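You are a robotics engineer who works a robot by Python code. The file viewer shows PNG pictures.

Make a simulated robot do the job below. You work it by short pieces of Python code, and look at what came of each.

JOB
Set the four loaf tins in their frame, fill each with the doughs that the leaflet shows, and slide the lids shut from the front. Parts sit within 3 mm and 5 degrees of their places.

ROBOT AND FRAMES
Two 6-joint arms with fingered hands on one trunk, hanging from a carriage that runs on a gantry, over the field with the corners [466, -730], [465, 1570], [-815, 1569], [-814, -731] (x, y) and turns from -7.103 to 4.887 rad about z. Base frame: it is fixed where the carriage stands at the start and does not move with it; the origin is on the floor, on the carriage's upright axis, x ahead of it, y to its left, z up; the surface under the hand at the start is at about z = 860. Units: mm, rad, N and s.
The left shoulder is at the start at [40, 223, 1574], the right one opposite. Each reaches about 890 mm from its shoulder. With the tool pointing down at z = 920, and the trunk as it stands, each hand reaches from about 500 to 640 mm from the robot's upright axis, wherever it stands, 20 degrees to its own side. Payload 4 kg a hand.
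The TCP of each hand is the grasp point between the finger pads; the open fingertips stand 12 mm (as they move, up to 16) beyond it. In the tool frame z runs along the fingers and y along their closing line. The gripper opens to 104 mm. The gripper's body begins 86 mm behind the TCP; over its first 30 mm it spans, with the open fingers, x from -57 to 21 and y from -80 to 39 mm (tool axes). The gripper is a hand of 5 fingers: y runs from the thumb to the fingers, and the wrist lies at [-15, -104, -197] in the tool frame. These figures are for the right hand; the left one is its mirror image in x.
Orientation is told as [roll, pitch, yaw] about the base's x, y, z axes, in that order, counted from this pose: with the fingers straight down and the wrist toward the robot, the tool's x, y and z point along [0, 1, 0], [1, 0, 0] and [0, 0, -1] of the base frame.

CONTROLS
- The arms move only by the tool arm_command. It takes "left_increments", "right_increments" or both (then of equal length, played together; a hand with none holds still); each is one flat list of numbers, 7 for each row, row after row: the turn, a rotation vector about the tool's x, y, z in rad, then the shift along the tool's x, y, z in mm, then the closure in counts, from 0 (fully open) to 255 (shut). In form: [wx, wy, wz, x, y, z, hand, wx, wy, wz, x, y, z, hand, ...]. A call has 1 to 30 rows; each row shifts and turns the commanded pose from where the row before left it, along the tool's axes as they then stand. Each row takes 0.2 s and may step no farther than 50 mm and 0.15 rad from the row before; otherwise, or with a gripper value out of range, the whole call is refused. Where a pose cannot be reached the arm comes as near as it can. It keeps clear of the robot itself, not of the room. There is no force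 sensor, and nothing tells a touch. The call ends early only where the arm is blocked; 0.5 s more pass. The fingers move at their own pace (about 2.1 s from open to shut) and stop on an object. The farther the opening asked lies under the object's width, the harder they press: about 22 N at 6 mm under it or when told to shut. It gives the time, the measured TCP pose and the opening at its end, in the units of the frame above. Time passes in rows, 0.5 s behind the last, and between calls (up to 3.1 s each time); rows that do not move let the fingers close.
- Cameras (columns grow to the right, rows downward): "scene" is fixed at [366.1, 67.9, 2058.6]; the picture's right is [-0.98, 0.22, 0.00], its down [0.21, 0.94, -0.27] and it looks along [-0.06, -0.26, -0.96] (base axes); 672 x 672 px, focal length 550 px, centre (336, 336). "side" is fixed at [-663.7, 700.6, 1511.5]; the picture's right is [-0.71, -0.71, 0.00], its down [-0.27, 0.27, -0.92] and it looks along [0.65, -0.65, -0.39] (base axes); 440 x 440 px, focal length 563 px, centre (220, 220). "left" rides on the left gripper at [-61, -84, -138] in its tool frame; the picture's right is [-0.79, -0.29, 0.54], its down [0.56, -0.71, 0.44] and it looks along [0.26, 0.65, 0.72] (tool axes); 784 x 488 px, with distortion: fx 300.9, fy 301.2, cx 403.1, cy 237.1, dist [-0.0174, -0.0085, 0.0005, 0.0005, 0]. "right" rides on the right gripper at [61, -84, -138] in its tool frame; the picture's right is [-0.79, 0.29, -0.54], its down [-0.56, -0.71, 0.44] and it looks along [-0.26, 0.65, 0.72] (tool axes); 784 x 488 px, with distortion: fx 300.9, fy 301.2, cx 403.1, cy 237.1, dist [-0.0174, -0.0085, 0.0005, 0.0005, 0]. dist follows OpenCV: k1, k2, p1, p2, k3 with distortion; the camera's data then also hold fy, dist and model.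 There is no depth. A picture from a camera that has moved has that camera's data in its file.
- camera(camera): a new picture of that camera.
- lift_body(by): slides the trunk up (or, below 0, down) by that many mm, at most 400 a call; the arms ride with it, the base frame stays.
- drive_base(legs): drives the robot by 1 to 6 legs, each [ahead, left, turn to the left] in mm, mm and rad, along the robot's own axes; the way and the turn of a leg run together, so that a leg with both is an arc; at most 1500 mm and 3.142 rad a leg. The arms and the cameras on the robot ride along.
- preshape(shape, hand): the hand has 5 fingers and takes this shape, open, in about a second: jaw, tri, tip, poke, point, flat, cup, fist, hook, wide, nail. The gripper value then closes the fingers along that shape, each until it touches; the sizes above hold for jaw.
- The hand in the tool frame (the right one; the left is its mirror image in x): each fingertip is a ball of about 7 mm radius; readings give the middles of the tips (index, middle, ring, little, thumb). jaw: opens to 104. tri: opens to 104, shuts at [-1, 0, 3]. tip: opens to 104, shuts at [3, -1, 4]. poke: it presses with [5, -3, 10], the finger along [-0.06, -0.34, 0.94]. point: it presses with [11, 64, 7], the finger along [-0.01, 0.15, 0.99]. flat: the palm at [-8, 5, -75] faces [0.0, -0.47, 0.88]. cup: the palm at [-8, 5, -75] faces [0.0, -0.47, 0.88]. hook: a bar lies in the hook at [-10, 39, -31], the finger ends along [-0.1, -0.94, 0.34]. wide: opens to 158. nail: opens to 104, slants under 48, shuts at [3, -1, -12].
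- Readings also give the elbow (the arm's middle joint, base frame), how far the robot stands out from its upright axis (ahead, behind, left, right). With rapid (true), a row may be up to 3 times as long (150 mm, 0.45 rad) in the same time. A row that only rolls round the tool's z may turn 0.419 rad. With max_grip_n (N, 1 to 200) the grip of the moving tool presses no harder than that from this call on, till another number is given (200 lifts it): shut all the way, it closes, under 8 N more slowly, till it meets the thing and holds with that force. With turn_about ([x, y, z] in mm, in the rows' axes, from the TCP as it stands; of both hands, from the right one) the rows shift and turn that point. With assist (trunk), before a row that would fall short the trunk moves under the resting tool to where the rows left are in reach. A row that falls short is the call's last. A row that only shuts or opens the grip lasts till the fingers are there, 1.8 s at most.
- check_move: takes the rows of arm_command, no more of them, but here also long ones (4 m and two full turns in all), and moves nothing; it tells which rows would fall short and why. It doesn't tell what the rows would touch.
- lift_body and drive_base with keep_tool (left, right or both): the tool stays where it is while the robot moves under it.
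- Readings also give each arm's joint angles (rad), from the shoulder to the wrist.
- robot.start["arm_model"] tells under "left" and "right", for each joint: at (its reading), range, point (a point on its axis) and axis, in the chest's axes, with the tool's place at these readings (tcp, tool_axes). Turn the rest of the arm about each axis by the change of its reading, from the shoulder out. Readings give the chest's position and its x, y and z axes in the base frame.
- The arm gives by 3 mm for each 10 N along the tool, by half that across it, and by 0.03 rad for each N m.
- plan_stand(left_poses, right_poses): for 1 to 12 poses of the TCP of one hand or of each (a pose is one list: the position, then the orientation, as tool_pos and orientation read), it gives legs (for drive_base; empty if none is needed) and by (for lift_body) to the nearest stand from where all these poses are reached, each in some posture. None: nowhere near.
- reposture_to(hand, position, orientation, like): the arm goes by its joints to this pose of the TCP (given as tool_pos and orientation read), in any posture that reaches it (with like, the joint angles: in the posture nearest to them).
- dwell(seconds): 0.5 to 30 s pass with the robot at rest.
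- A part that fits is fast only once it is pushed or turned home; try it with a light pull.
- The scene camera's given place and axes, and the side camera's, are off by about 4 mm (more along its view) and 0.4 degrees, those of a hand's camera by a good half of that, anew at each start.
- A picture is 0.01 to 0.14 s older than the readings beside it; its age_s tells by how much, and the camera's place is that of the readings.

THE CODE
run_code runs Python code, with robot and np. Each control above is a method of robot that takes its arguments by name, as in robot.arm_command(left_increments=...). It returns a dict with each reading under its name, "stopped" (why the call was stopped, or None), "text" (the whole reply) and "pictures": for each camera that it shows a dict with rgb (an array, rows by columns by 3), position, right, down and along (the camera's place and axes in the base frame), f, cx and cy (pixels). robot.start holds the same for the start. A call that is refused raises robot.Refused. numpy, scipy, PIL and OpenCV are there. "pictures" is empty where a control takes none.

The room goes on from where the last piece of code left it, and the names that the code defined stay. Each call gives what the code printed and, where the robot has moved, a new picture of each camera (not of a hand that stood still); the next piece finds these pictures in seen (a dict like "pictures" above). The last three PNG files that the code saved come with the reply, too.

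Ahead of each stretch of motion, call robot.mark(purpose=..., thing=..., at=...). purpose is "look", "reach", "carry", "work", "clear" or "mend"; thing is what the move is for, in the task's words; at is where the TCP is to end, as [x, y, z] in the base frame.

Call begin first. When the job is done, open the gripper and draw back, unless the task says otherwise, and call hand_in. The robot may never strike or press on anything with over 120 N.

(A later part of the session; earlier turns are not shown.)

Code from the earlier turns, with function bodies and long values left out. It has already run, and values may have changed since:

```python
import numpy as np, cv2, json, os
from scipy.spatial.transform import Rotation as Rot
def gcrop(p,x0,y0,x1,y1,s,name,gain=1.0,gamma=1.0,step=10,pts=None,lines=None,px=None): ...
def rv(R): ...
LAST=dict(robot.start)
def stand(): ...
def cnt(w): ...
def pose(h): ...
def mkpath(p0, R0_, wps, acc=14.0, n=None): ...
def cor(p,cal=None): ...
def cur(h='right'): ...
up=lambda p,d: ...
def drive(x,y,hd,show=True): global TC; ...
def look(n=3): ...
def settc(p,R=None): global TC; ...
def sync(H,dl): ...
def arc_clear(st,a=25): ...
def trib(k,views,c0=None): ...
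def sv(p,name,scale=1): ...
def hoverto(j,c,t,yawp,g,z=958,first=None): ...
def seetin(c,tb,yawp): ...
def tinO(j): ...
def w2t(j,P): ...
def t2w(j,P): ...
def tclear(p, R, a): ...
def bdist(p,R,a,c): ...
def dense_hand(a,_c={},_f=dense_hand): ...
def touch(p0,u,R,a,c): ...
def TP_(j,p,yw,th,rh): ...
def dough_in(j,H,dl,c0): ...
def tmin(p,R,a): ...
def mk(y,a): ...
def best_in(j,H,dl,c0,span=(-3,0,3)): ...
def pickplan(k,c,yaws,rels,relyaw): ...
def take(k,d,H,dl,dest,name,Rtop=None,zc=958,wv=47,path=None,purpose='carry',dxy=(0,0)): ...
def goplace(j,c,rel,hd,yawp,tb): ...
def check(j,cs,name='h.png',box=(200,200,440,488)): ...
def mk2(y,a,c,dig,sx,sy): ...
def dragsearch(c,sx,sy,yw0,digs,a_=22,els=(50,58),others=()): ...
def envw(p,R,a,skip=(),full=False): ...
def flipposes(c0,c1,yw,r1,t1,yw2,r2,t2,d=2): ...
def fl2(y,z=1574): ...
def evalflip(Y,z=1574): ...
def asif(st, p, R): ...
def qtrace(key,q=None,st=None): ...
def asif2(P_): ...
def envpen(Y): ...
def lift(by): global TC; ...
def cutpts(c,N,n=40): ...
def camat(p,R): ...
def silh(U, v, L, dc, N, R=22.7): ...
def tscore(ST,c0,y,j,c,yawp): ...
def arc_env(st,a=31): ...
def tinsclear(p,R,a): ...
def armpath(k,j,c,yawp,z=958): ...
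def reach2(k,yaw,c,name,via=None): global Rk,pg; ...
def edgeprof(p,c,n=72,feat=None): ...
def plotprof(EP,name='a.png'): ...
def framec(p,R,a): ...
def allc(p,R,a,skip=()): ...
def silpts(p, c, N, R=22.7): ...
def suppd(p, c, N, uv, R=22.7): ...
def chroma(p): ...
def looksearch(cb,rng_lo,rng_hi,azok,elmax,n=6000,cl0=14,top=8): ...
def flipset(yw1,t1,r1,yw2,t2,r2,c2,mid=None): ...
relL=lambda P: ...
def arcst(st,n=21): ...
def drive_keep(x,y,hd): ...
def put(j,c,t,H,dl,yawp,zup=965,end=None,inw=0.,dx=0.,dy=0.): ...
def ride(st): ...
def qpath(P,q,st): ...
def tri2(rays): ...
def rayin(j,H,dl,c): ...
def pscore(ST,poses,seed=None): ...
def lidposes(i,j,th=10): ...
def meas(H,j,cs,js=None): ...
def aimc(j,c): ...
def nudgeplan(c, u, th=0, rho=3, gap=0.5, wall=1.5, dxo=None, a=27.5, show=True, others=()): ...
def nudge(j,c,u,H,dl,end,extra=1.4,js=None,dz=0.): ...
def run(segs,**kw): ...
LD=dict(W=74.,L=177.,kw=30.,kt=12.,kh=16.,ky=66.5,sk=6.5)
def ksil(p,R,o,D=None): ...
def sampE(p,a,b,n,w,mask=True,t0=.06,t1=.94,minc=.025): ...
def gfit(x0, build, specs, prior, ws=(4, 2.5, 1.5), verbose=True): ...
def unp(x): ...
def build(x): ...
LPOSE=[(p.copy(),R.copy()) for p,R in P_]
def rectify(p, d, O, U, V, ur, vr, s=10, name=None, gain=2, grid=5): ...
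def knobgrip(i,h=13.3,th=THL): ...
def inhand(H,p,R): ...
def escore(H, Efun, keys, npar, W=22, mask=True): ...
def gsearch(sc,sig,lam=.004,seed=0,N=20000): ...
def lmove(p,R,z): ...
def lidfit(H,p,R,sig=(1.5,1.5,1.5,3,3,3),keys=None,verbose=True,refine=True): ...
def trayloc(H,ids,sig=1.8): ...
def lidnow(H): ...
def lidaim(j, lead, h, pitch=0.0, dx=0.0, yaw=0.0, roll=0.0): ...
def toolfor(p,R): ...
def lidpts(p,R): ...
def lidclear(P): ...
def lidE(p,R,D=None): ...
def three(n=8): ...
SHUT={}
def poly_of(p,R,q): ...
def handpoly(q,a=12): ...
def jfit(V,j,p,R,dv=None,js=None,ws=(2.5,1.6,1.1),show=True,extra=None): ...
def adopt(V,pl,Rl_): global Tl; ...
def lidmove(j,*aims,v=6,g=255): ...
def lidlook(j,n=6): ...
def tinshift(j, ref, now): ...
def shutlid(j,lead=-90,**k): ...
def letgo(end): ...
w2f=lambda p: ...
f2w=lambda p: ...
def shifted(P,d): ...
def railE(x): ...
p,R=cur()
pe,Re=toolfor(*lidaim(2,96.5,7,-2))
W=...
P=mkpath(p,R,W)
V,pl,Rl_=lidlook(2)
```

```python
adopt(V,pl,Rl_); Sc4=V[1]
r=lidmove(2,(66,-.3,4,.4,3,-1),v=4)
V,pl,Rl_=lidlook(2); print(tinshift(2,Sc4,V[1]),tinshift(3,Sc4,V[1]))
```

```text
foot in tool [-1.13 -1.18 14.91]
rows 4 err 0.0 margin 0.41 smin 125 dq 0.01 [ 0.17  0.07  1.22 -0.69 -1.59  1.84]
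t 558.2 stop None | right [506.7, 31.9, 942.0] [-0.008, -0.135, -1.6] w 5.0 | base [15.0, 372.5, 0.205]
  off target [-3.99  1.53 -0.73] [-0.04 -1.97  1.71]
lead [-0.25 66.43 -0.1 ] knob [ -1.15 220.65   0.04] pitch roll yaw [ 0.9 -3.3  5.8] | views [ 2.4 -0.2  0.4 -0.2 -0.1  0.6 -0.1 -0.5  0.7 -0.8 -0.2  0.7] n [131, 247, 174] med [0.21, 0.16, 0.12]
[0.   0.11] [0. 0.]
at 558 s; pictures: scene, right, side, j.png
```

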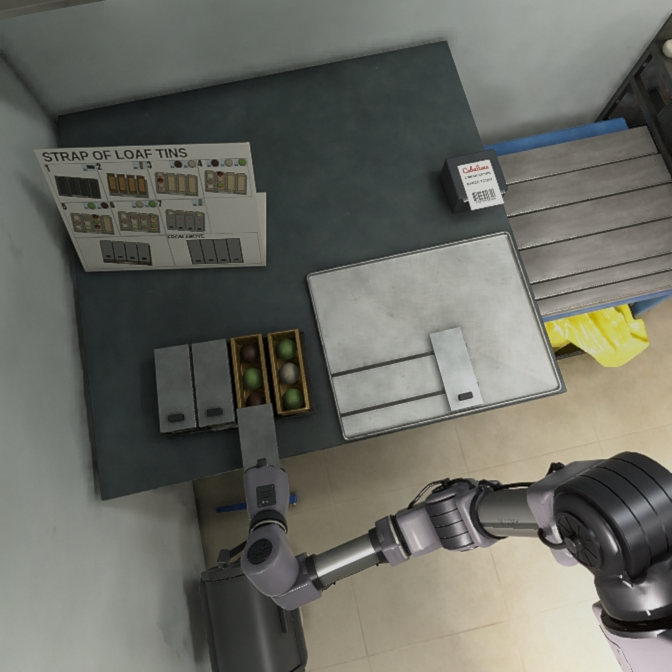

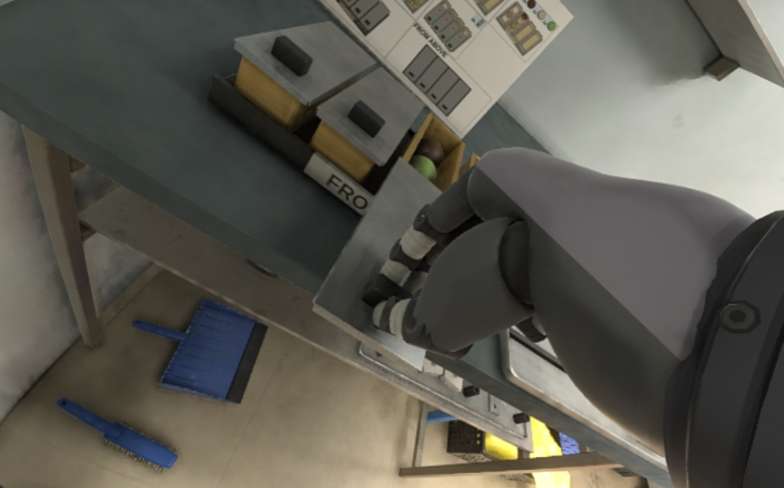

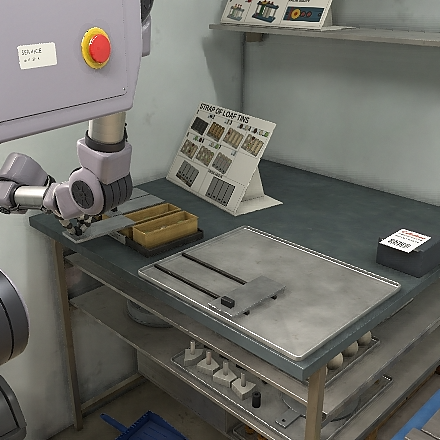

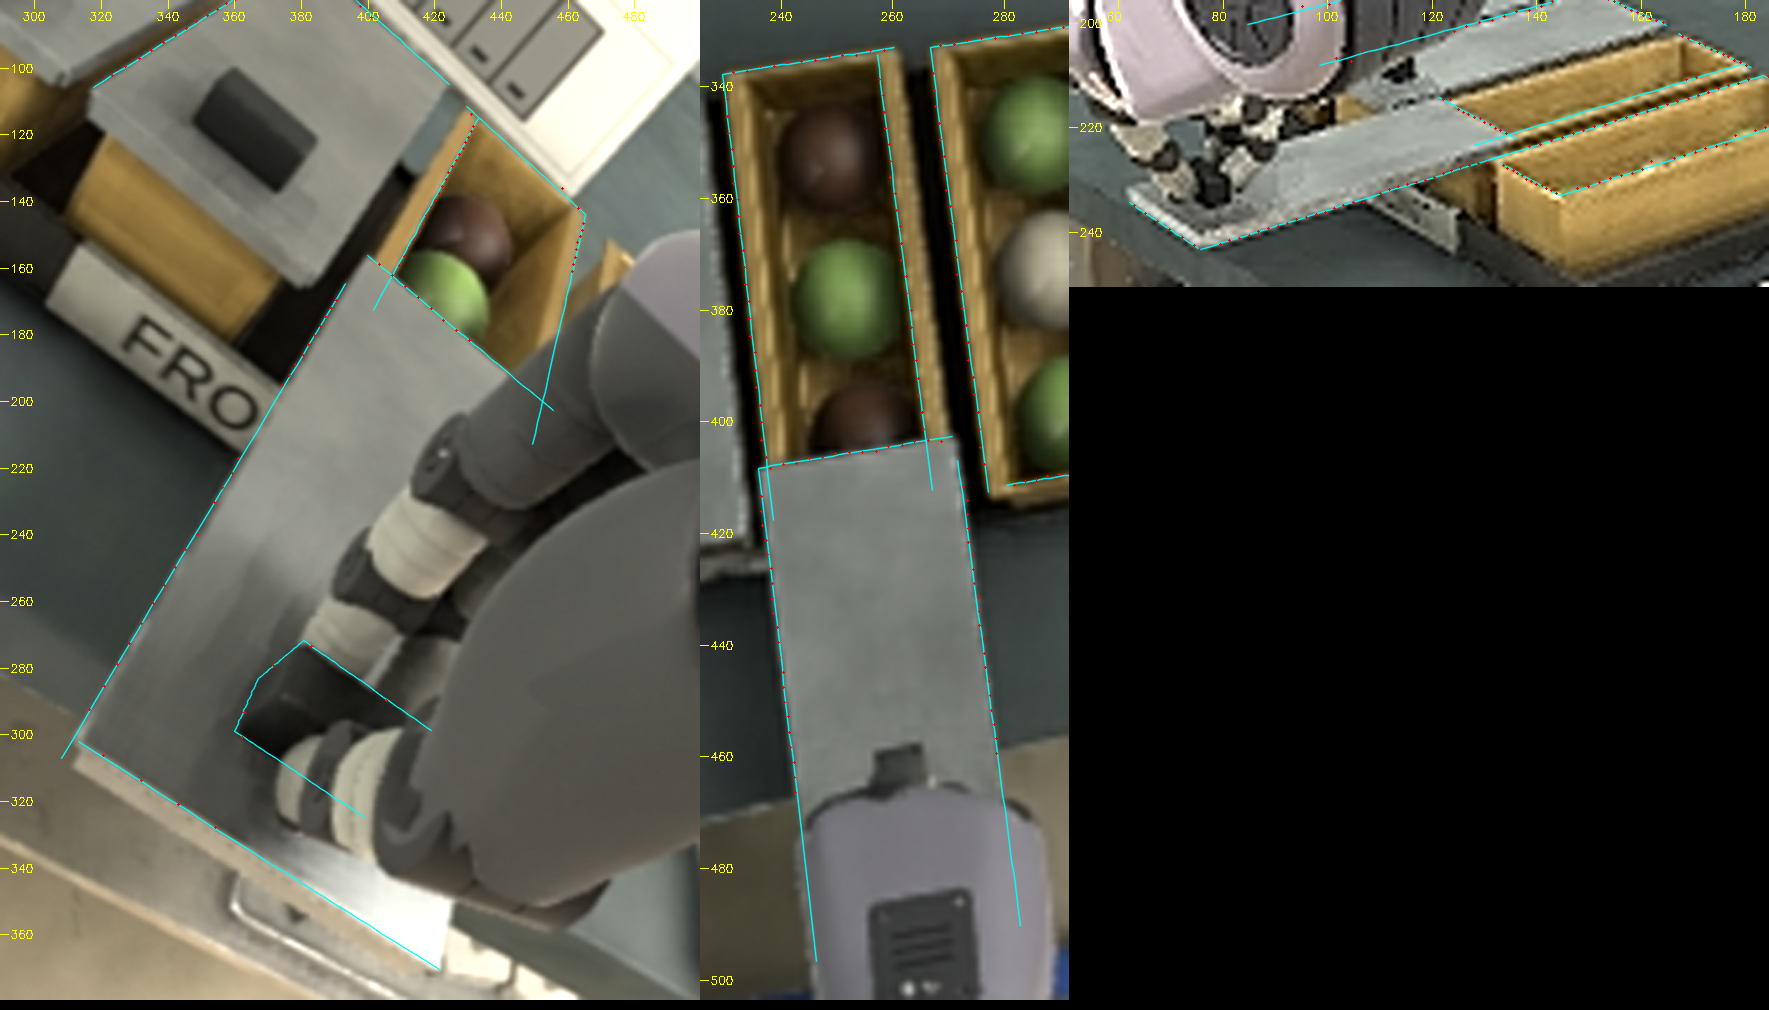

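```python
adopt(V,pl,Rl_)
W=[(*toolfor(*lidaim(2,40,.4,0,.1)),10,3),(*toolfor(*lidaim(2,-79,.5,0,.1)),18,0)]
r=run([(W,255)])
V,pl,Rl_=lidlook(2); print(tinshift(2,Sc4,V[1]),tinshift(3,Sc4,V[1]))
```

```text
foot in tool [-1.29 -1.3  14.7 ]
rows 10 err 0.0 margin 0.42 smin 114 dq 0.04 [ 0.1   0.37  1.2  -0.4  -1.48  1.81]
t 560.5 stop None | right [500.1, -113.4, 942.1] [-0.008, -0.134, -1.607] w 5.6 | base [15.1, 372.5, 0.205]
  off target [-0.8   1.02 -0.61] [ 2.22 -4.37 -2.68]
lead [ -1.91 -78.95   1.45] knob [ 1.13 75.24  0.76] pitch roll yaw [ -4.5  -4.5 -19.7] | views [ 2.5 -1.5  2.  -0.2 -0.1  0.7  0.3 -0.3  1.  -3.2  1.  -1. ] n [126, 184, 114] med [0.14, 0.18, 0.19]
[ 3.59 -0.78] [0. 0.]
at 561 s; pictures: scene, right, side, j.png
```

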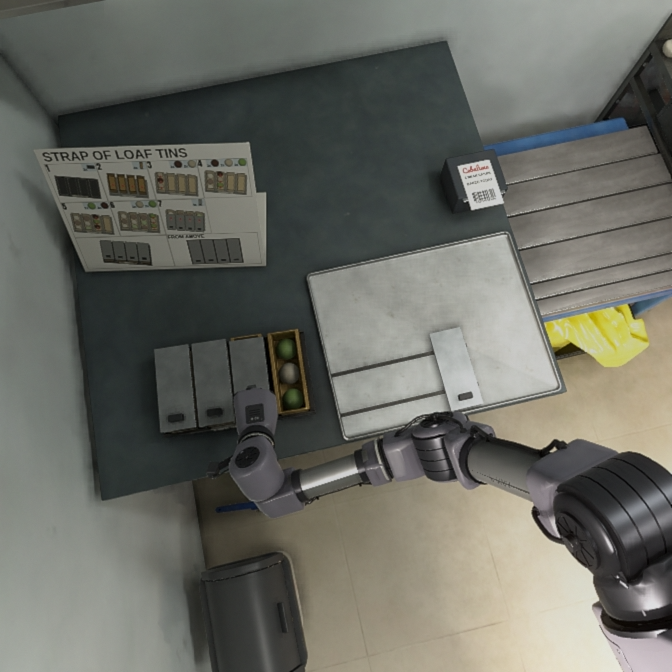

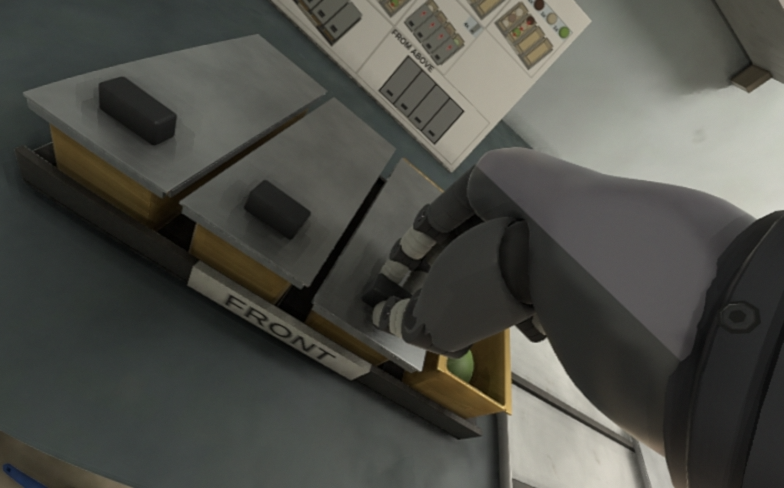

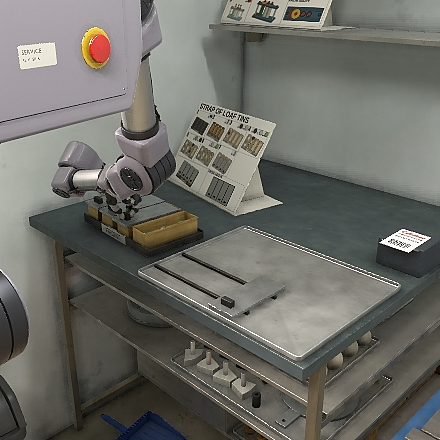

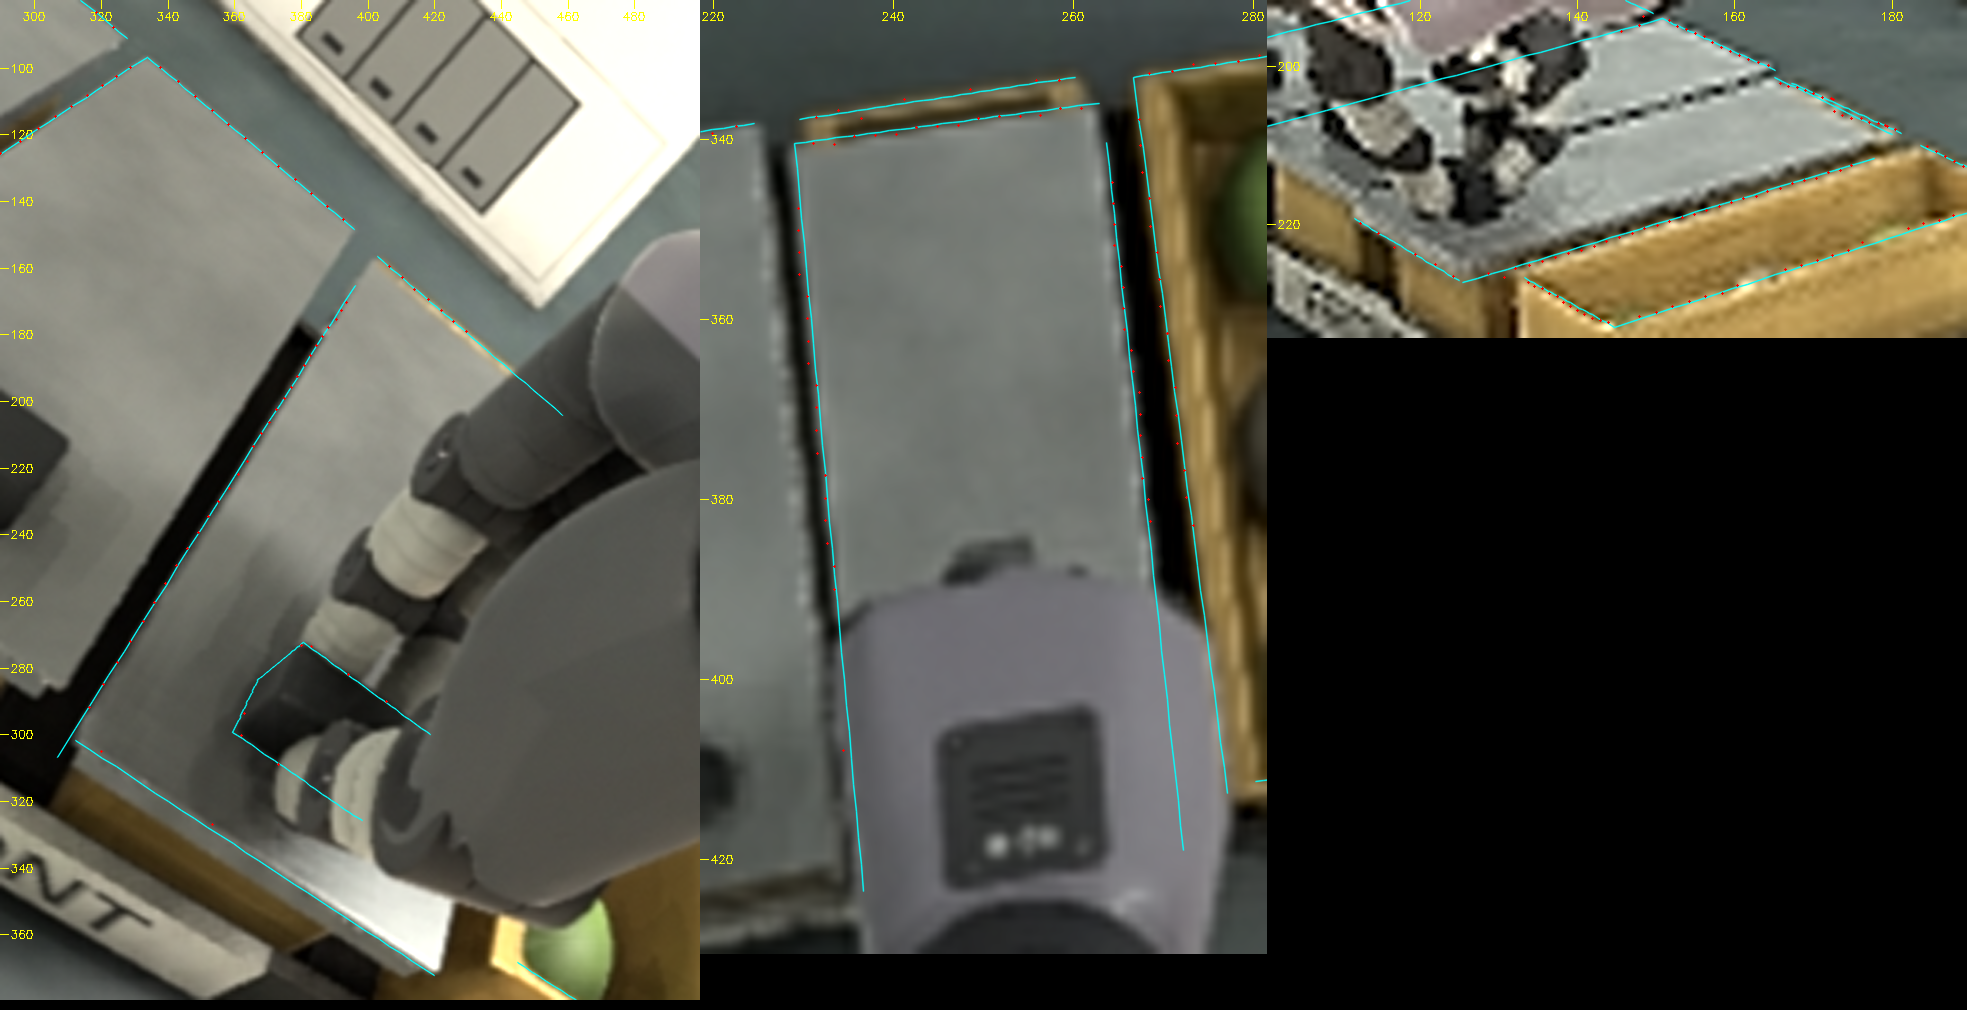

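```python
r=lidmove(2,(-87.6,.5,0,.1),v=3)
V,pl,Rl_=lidlook(2); print(tinshift(3,Sc4,V[1]))
```

```text
rows 3 err 0.0 margin 0.53 smin 113 dq 0.01 [ 0.09  0.38  1.2  -0.39 -1.47  1.81]
t 561.6 stop None | right [499.0, -121.5, 942.0] [-0.008, -0.134, -1.606] w 5.6 | base [15.1, 372.5, 0.205]
  off target [-1.3   1.5  -0.71] [ 2.22 -4.37 -1.68]
lead [ -1.4  -87.25   0.08] knob [ 0.84 66.95  0.45] pitch roll yaw [  2.4  -6.3 -14.5] | views [ 1.4 -1.8  2.2 -0.1 -0.1  0.7  0.  -0.5  0.7 -3.8 -0.5 -0.8] n [132, 175, 114] med [0.14, 0.2, 0.14]
[0. 0.]
at 562 s; pictures: scene, right, side, j.png
```

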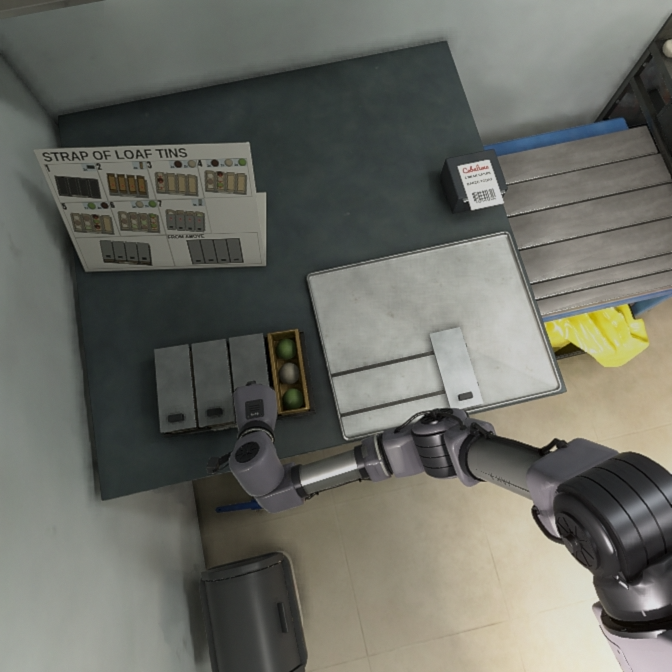

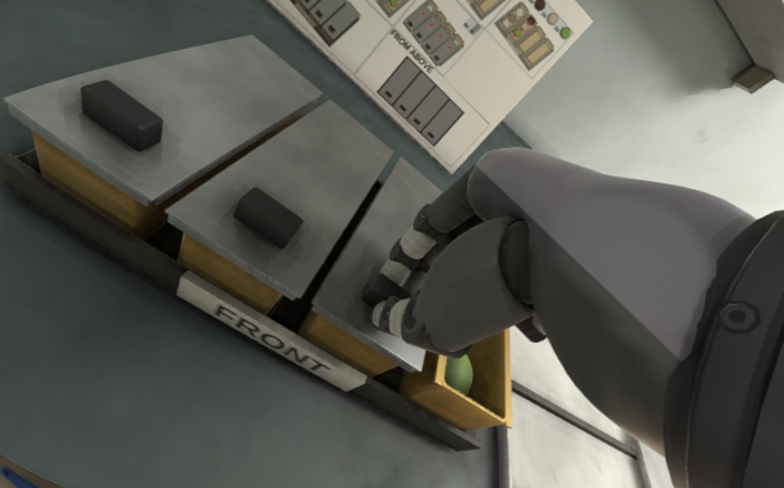

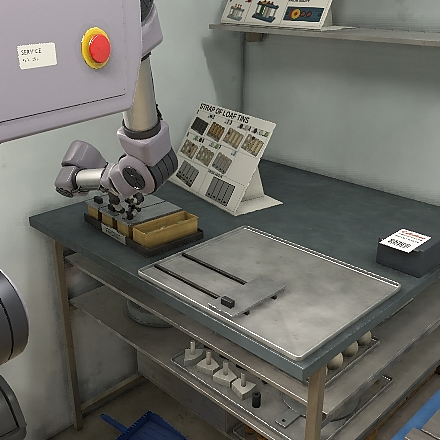

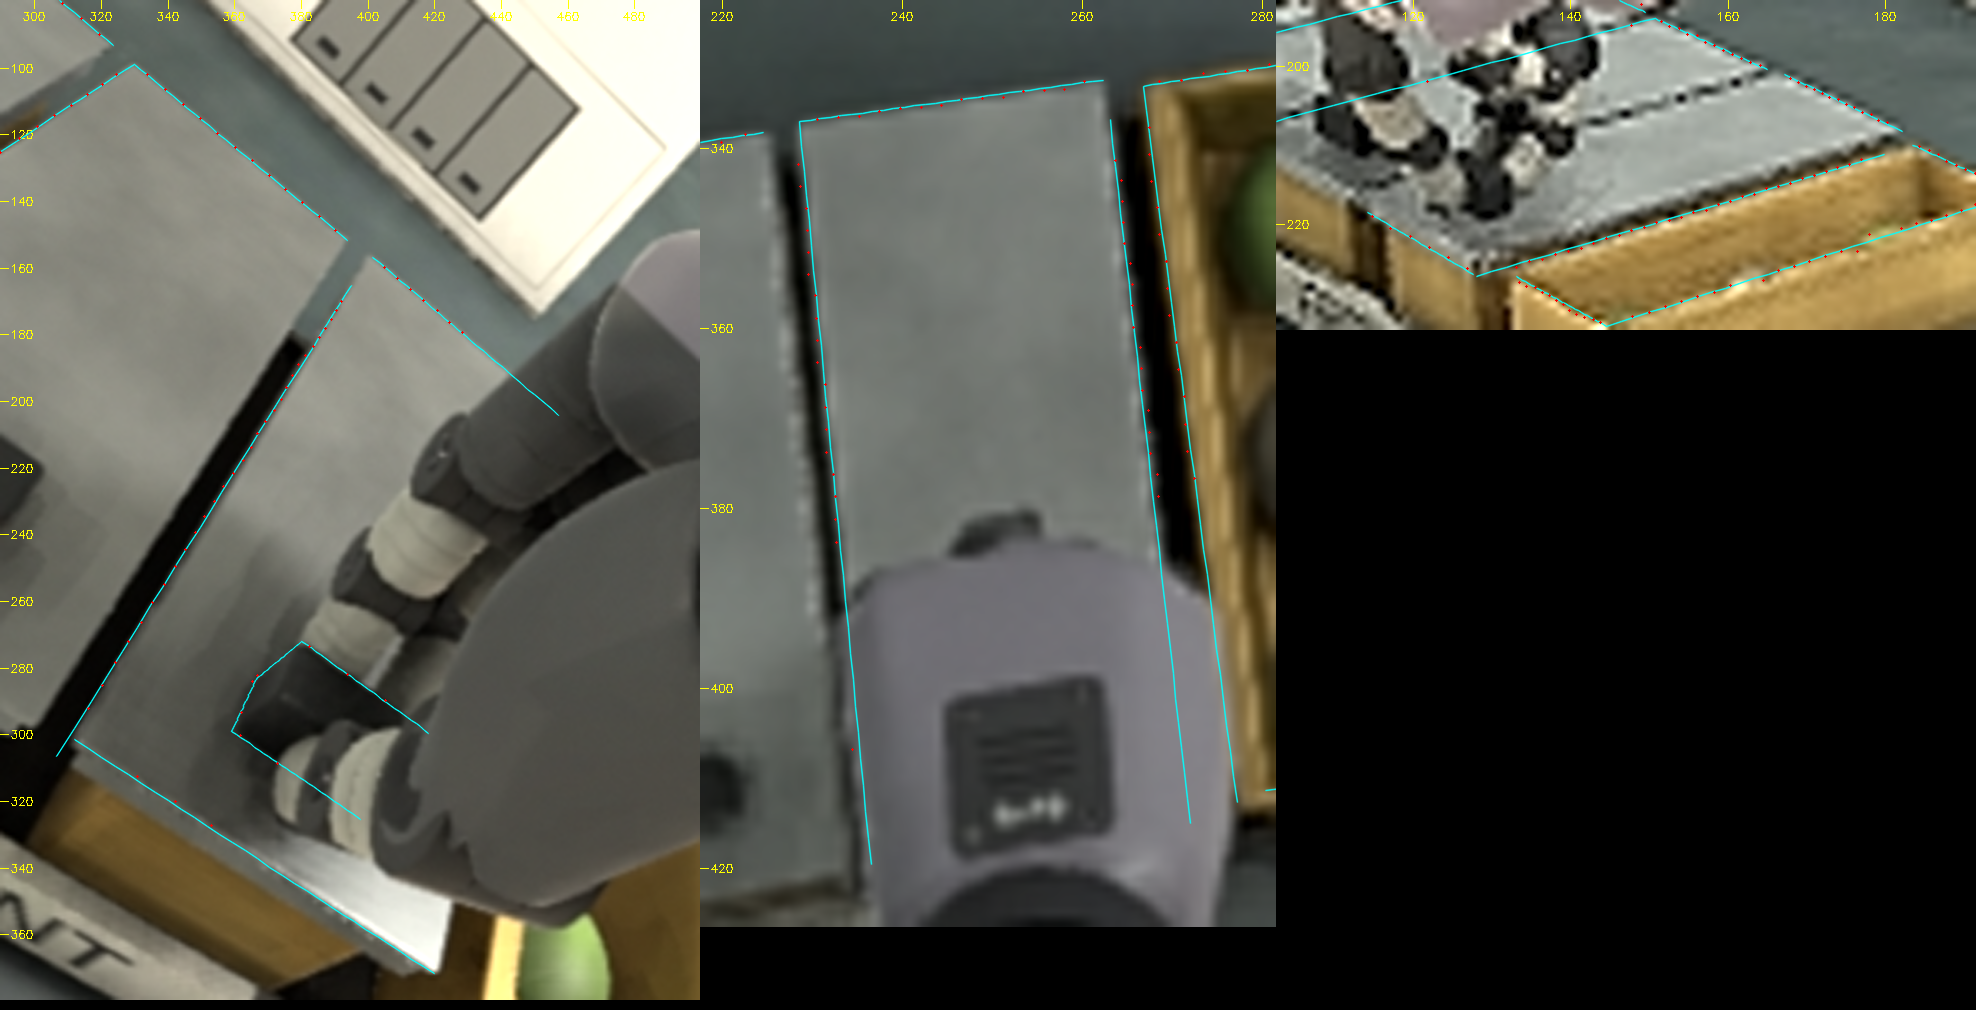

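```python
p,R=cur(); pa=p+[-10,6,34]
robot.mark(purpose='clear',thing='lid',at=pa.tolist())
r=run([(1,cnt(25)),([(p+[0,2,0]-22*R[:,2],R,14,10),(pa,R,25,0)],cnt(25))])
V=three(8); pl,Rl_=jfit(V,2,*lidaim(2,-87.1,0),dv=pose('right')[0]-V[0]['tool'][0]+[1.9,-1.2,.6]); SHUT[2]=(pl,Rl_)
```

```text
rows 4 err 0.0 margin 0.42 smin 113 dq 0.08 [ 0.03  0.41  1.38 -0.35 -1.59  1.77]
t 563.9 stop None | right [489.0, -116.0, 977.0] [-0.016, -0.137, -1.605] w 25.7 | base [15.1, 372.5, 0.205]
  off target [-1.3   1.    0.29] [-0.51  3.66 -1.76]
lead [  0.29 -87.4   -0.39] knob [ 0.45 66.82  0.17] pitch roll yaw [ 3.6 -1.3 -1. ] | views [ 0.9 -2.   2.  -0.  -0.1  0.7  0.  -0.5  0.7 -4.   0.8 -0.5] n [148, 178, 118] med [0.11, 0.22, 0.12]
at 564 s; pictures: scene, right, side, j.png
```

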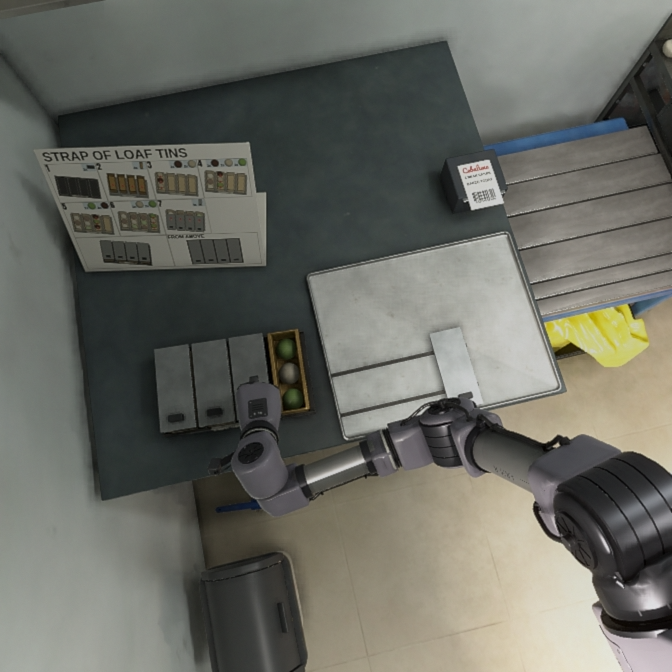

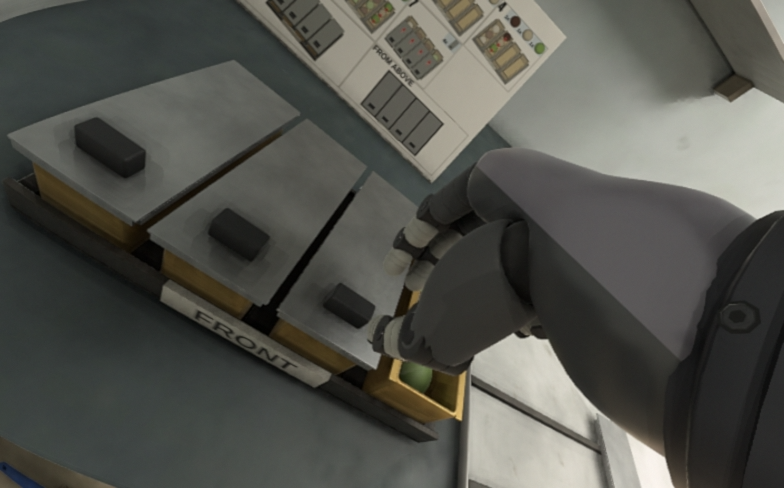

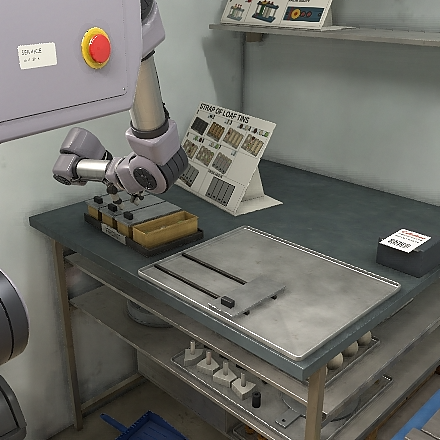

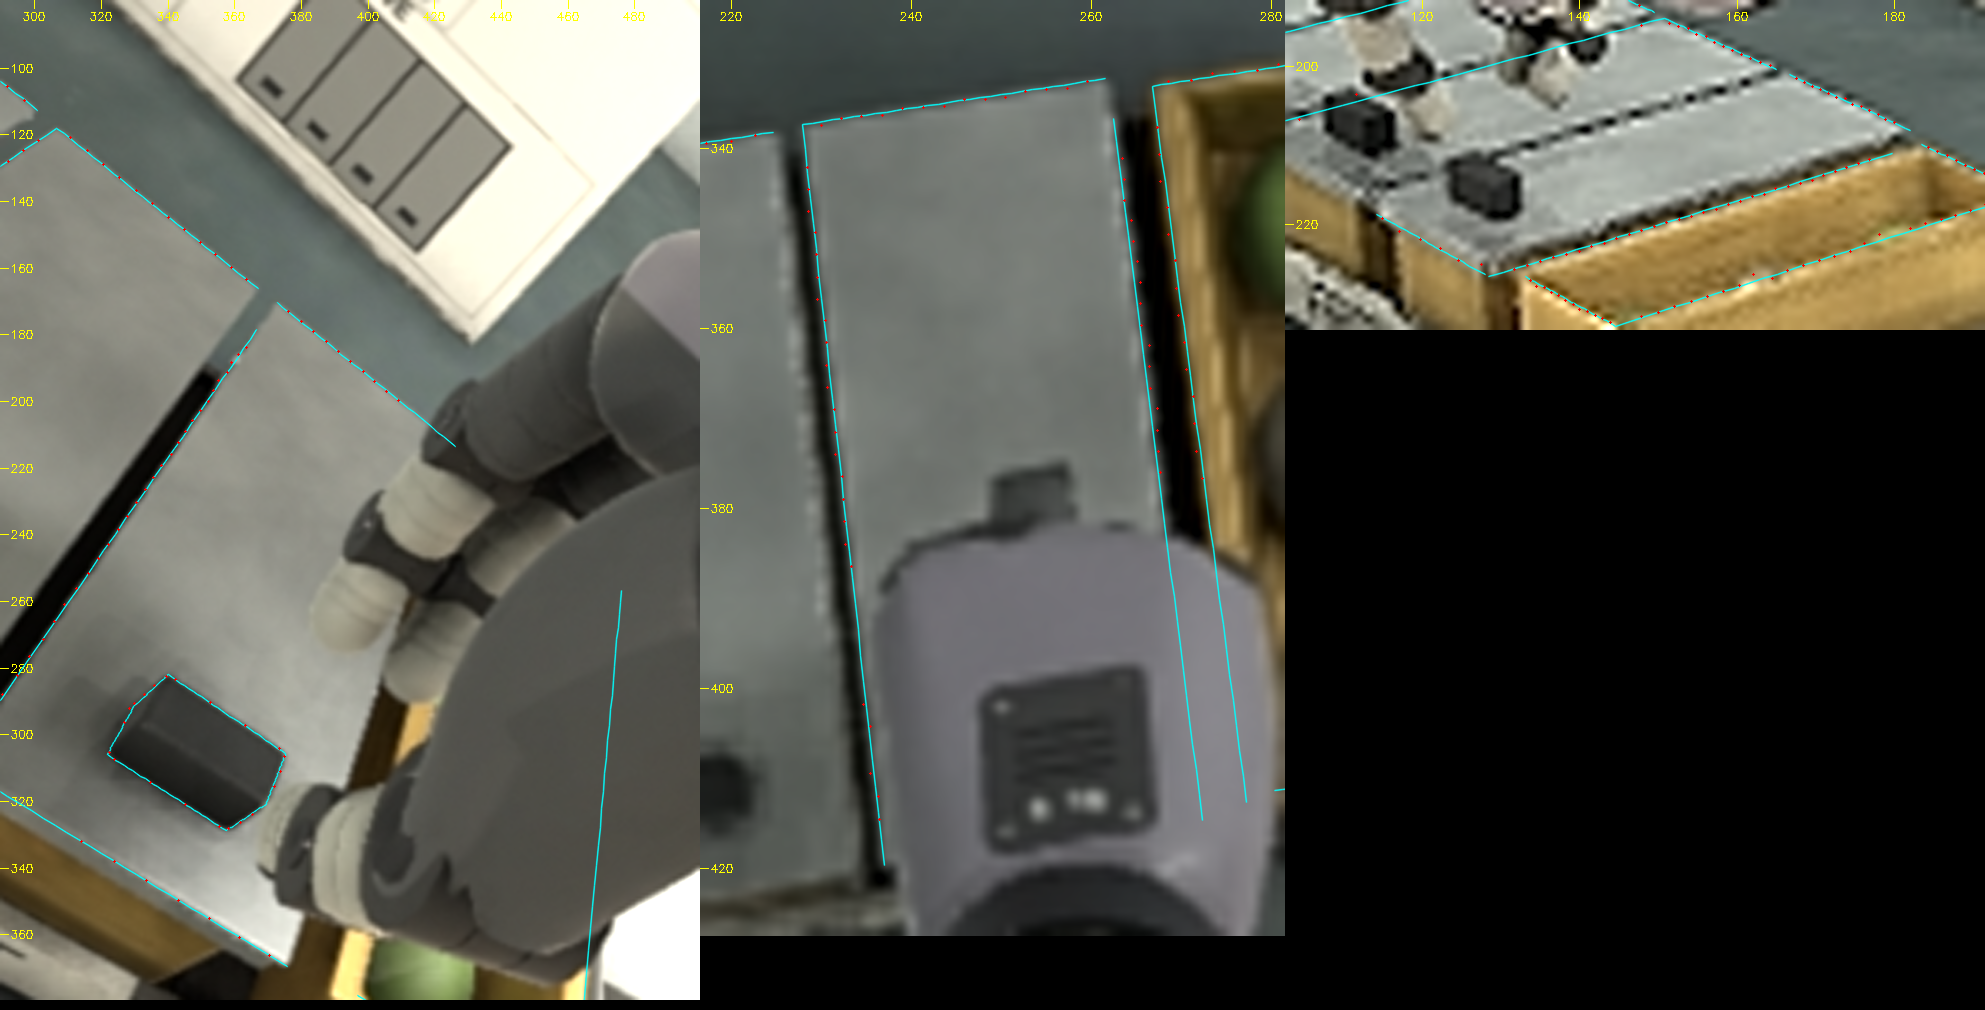

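```python
s=stand(); print(s)
ST=np.array([[x,y,.205,s[3] if len(s)>3 else 1500] for x in (15,-40,-70,-100,-130) for y in (372,390)],float)
print(np.c_[ST,pscore(ST,lidposes(3,3,8))].round(1)); print(arc_env((-80,380,.205),19.2))
```

```text
(18.0, 370.1, 0.20002341699508477, 1500.5)
[[  15.   372.     0.2 1500.5    0. ]
 [  15.   390.     0.2 1500.5    0. ]
 [ -40.   372.     0.2 1500.5   43.8]
 [ -40.   390.     0.2 1500.5   37.2]
 [ -70.   372.     0.2 1500.5   75.6]
 [ -70.   390.     0.2 1500.5   68.6]
 [-100.   372.     0.2 1500.5   82.7]
 [-100.   390.     0.2 1500.5   94.6]
 [-130.   372.     0.2 1500.5   81.4]
 [-130.   390.     0.2 1500.5   77. ]]
(34.2, 'tins', 'th0.0')
at 564 s; pictures: none, as the robot has not moved
```

```python
pg,Rk=knobgrip(3,h=13.9); ph=pg-32*Rk[:,2]
print(arc_env((-100,388,.2),19.2))
robot.mark(purpose='reach',thing='lid',at=pg.tolist())
r=drive(-100,388,.2)
H=look(2); settc(.5*(H['tool'][0]+pose('right')[0])+[1.5,-1.2,.5]); p,R=cur(); print(p,LAST['left_tool_pos'])
W=[(up(ph,22)+[40,-8,0],Rk,48,30),(ph,Rk,22,0)]
P=mkpath(p,R,W); print([(tinsclear(a,A,19.2)[0],envw(a,A,19.2)[0]) for a,A in P])
r=run([(W,cnt(25))])
H=look(6); d=trayloc(H,[3],sig=2.5); gcrop(cor(H),150,100,600,488,2.3,'a.png',lines=trayloc.lines,step=20); print(H['tool'][0]+d,ph)
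```

```text
(34.2, 'tins', 'th0.0')
t 565.5 stop None stand [ -99.1  387.5    0.2 1500.3] aim [-100.   388.     0.2] meas-cmd [-1.    0.7  -0.31] [-0.51  3.66 -1.76]
[ 372.84 -100.5   977.11] [38.1, 654.2, 931.5]
[(39.5, 89.3), (49.5, 73.7), (77.1, 61.4), (118.4, 55.3), (162.4, 50.1), (206.8, 45.1), (250.4, 40.1), (281.6, 31.8), (297.9, 23.8), (303.6, 20.7)]
rows 10 err 0.0 margin 0.30 smin 116 dq 0.14 [-0.86  0.2   1.88 -0.62 -1.36  2.14]
t 567.9 stop None | right [54.6, -39.2, 926.6] [-0.005, -0.139, -1.57] w 25.7 | base [-95.0, 388.0, 0.2]
  off target [-2.35  3.78  1.61] [ 0.61  4.95 -5.16]
lid delta [1.92 0.41 0.41] 0.6 reading-picture [0.55 0.56 1.8 ]
[ 55.97 -39.35 925.2 ] [ 56.95 -42.98 924.99]
at 568 s; pictures: scene, right, left, side, a.png
```

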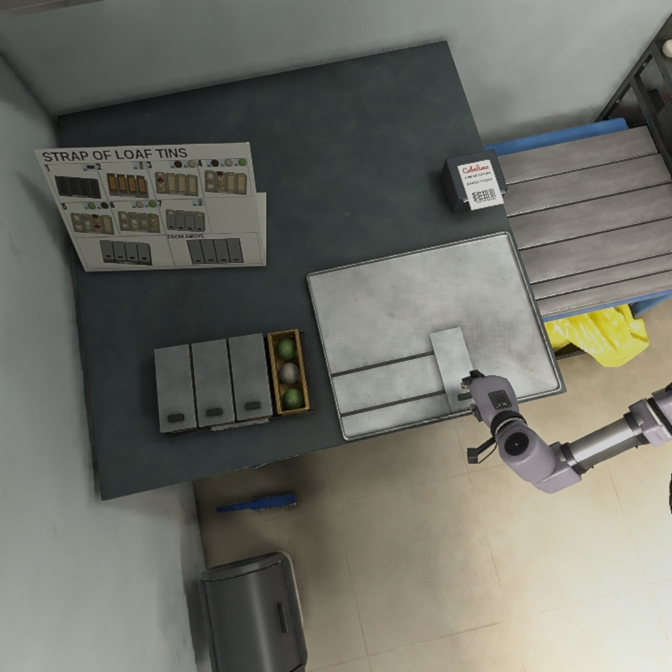

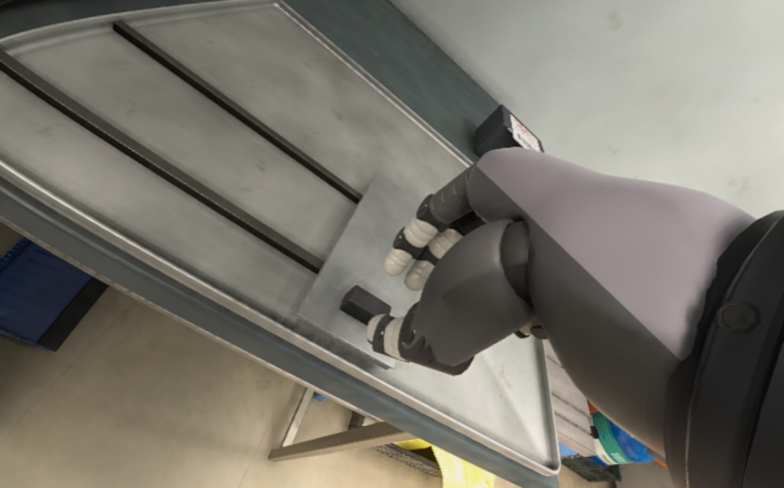

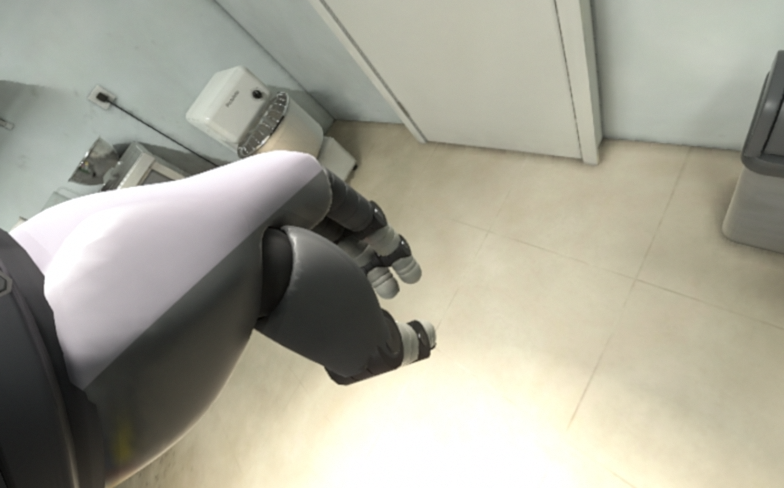

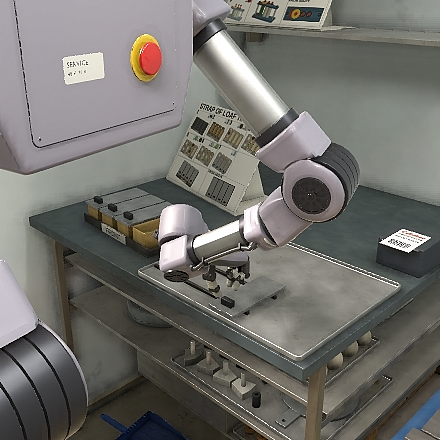

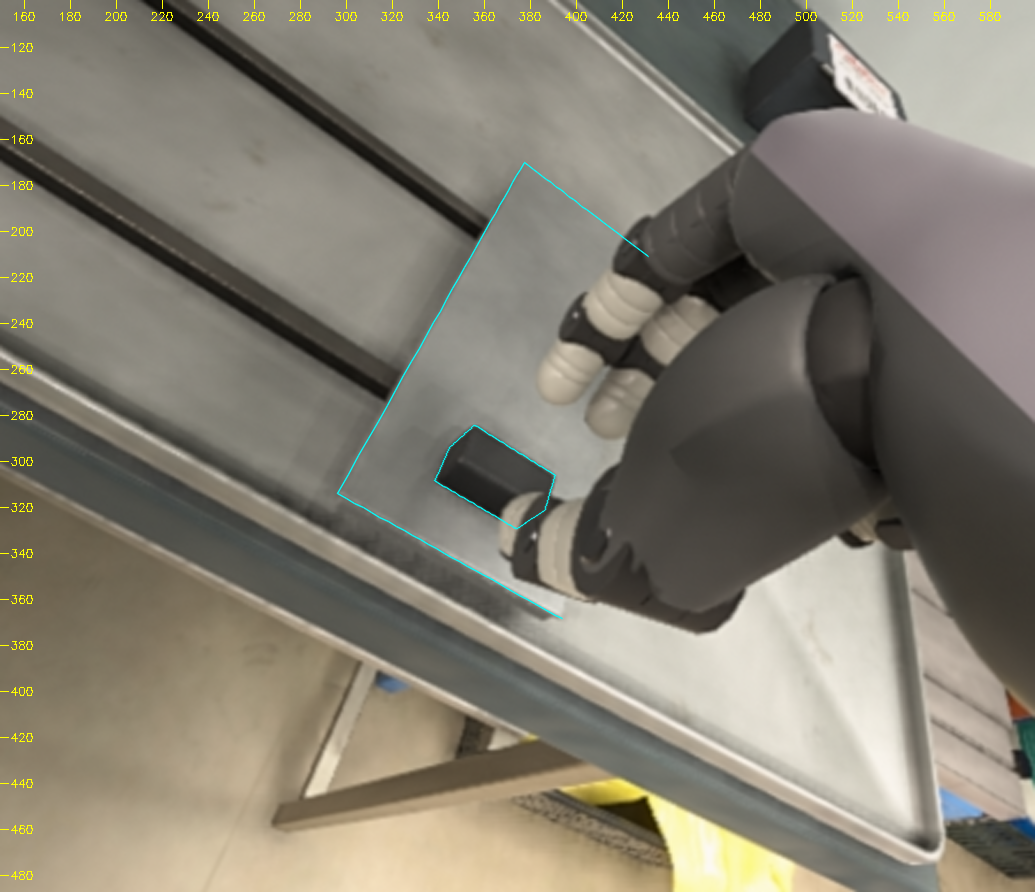

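```python
sync(H,d+[0,.1,.1])
r=run([([(pg-12*Rk[:,2],Rk,14,5),(pg,Rk,6,0)],cnt(25))])
H=look(6); d=trayloc(H,[3]); print('tool',H['tool'][0]+d,'aim',pg); print((H['tips']+d)[[0,1,4]])
e=H['tool'][0]+d-pg
if abs(e[0])<2 and abs(e[1])<1.5 and abs(e[2])<1.2:
    sync(H,d); r=run([(1,255)]); d0=d.copy()
    H=look(6); p,R=lidfit(H,LPOSE[3][0]-d,LPOSE[3][1],sig=(1.2,1.2,1.2,25,15,15))
    Tl=(H['tool'][1].T@(p-H['tool'][0]),H['tool'][1].T@R); print('foot',Tl[0]+Tl[1]@[0,LD['ky'],0],'lid rot',1000*rv(R),p+d-LPOSE[3][0])
    E=lidE(p,R); gcrop(cor(H),290,130,480,400,4,'a.png',lines=[E[k] for k,n in lidfit.ks],step=20); print(LAST['right_fingertips'])
else: gcrop(cor(H),290,200,480,400,5,'a.png',lines=trayloc.lines,step=20)
```

```text
rows 4 err 0.0 margin 0.32 smin 126 dq 0.05 [-0.8   0.19  1.75 -0.64 -1.29  2.18]
t 569.2 stop None | right [56.7, -48.1, 892.8] [0.003, -0.139, -1.57] w 25.7 | base [-95.0, 388.0, 0.2]
  off target [-0.27 -0.67 -0.5 ] [ 0.64 -2.97 -4.05]
lid delta [ 1.97 -0.13  0.6 ] 0.46 reading-picture [1.17 0.54 0.03]
tool [ 57.51 -48.77 893.37] aim [ 56.97 -47.43 893.3 ]
[[ 64.3  -67.6  891.7 ]
 [ 47.   -68.03 892.13]
 [ 58.12 -29.84 887.97]]
rows 1 err 0.0 margin 0.35 smin 127 dq 0.01 [-0.8   0.19  1.75 -0.63 -1.29  2.18]
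t 570.5 stop None | right [56.4, -48.1, 892.6] [0.003, -0.139, -1.57] w 10.3 | base [-95.0, 388.0, 0.2]
  off target [-1.11  0.67 -0.77] [ 0.93 -1.91 -1.25]
search [ -0.2   0.4  -0.2 -17.3   0.1 -12.8] 0.54
search [-0.   0.1  0.   0.6 -0.6 -1.1] 0.55
n [42] med [0.18]
refine [ 0.14  0.13  0.27  0.98  1.53 -0.59] sd [ 0.23  0.52  0.72  4.06 11.78  2.89]
foot [-1.34 -3.18 13.46] lid rot [-15.77   1.    -9.26] [-1.03  0.44  1.15]
[[5.6, 9.6, 4.9], [-10.0, 10.5, 3.2], [-26.3, -6.4, -57.2], [-41.2, -10.5, -62.6], [0.3, -14.0, 2.7]]
at 570 s; pictures: scene, right, side, a.png
```

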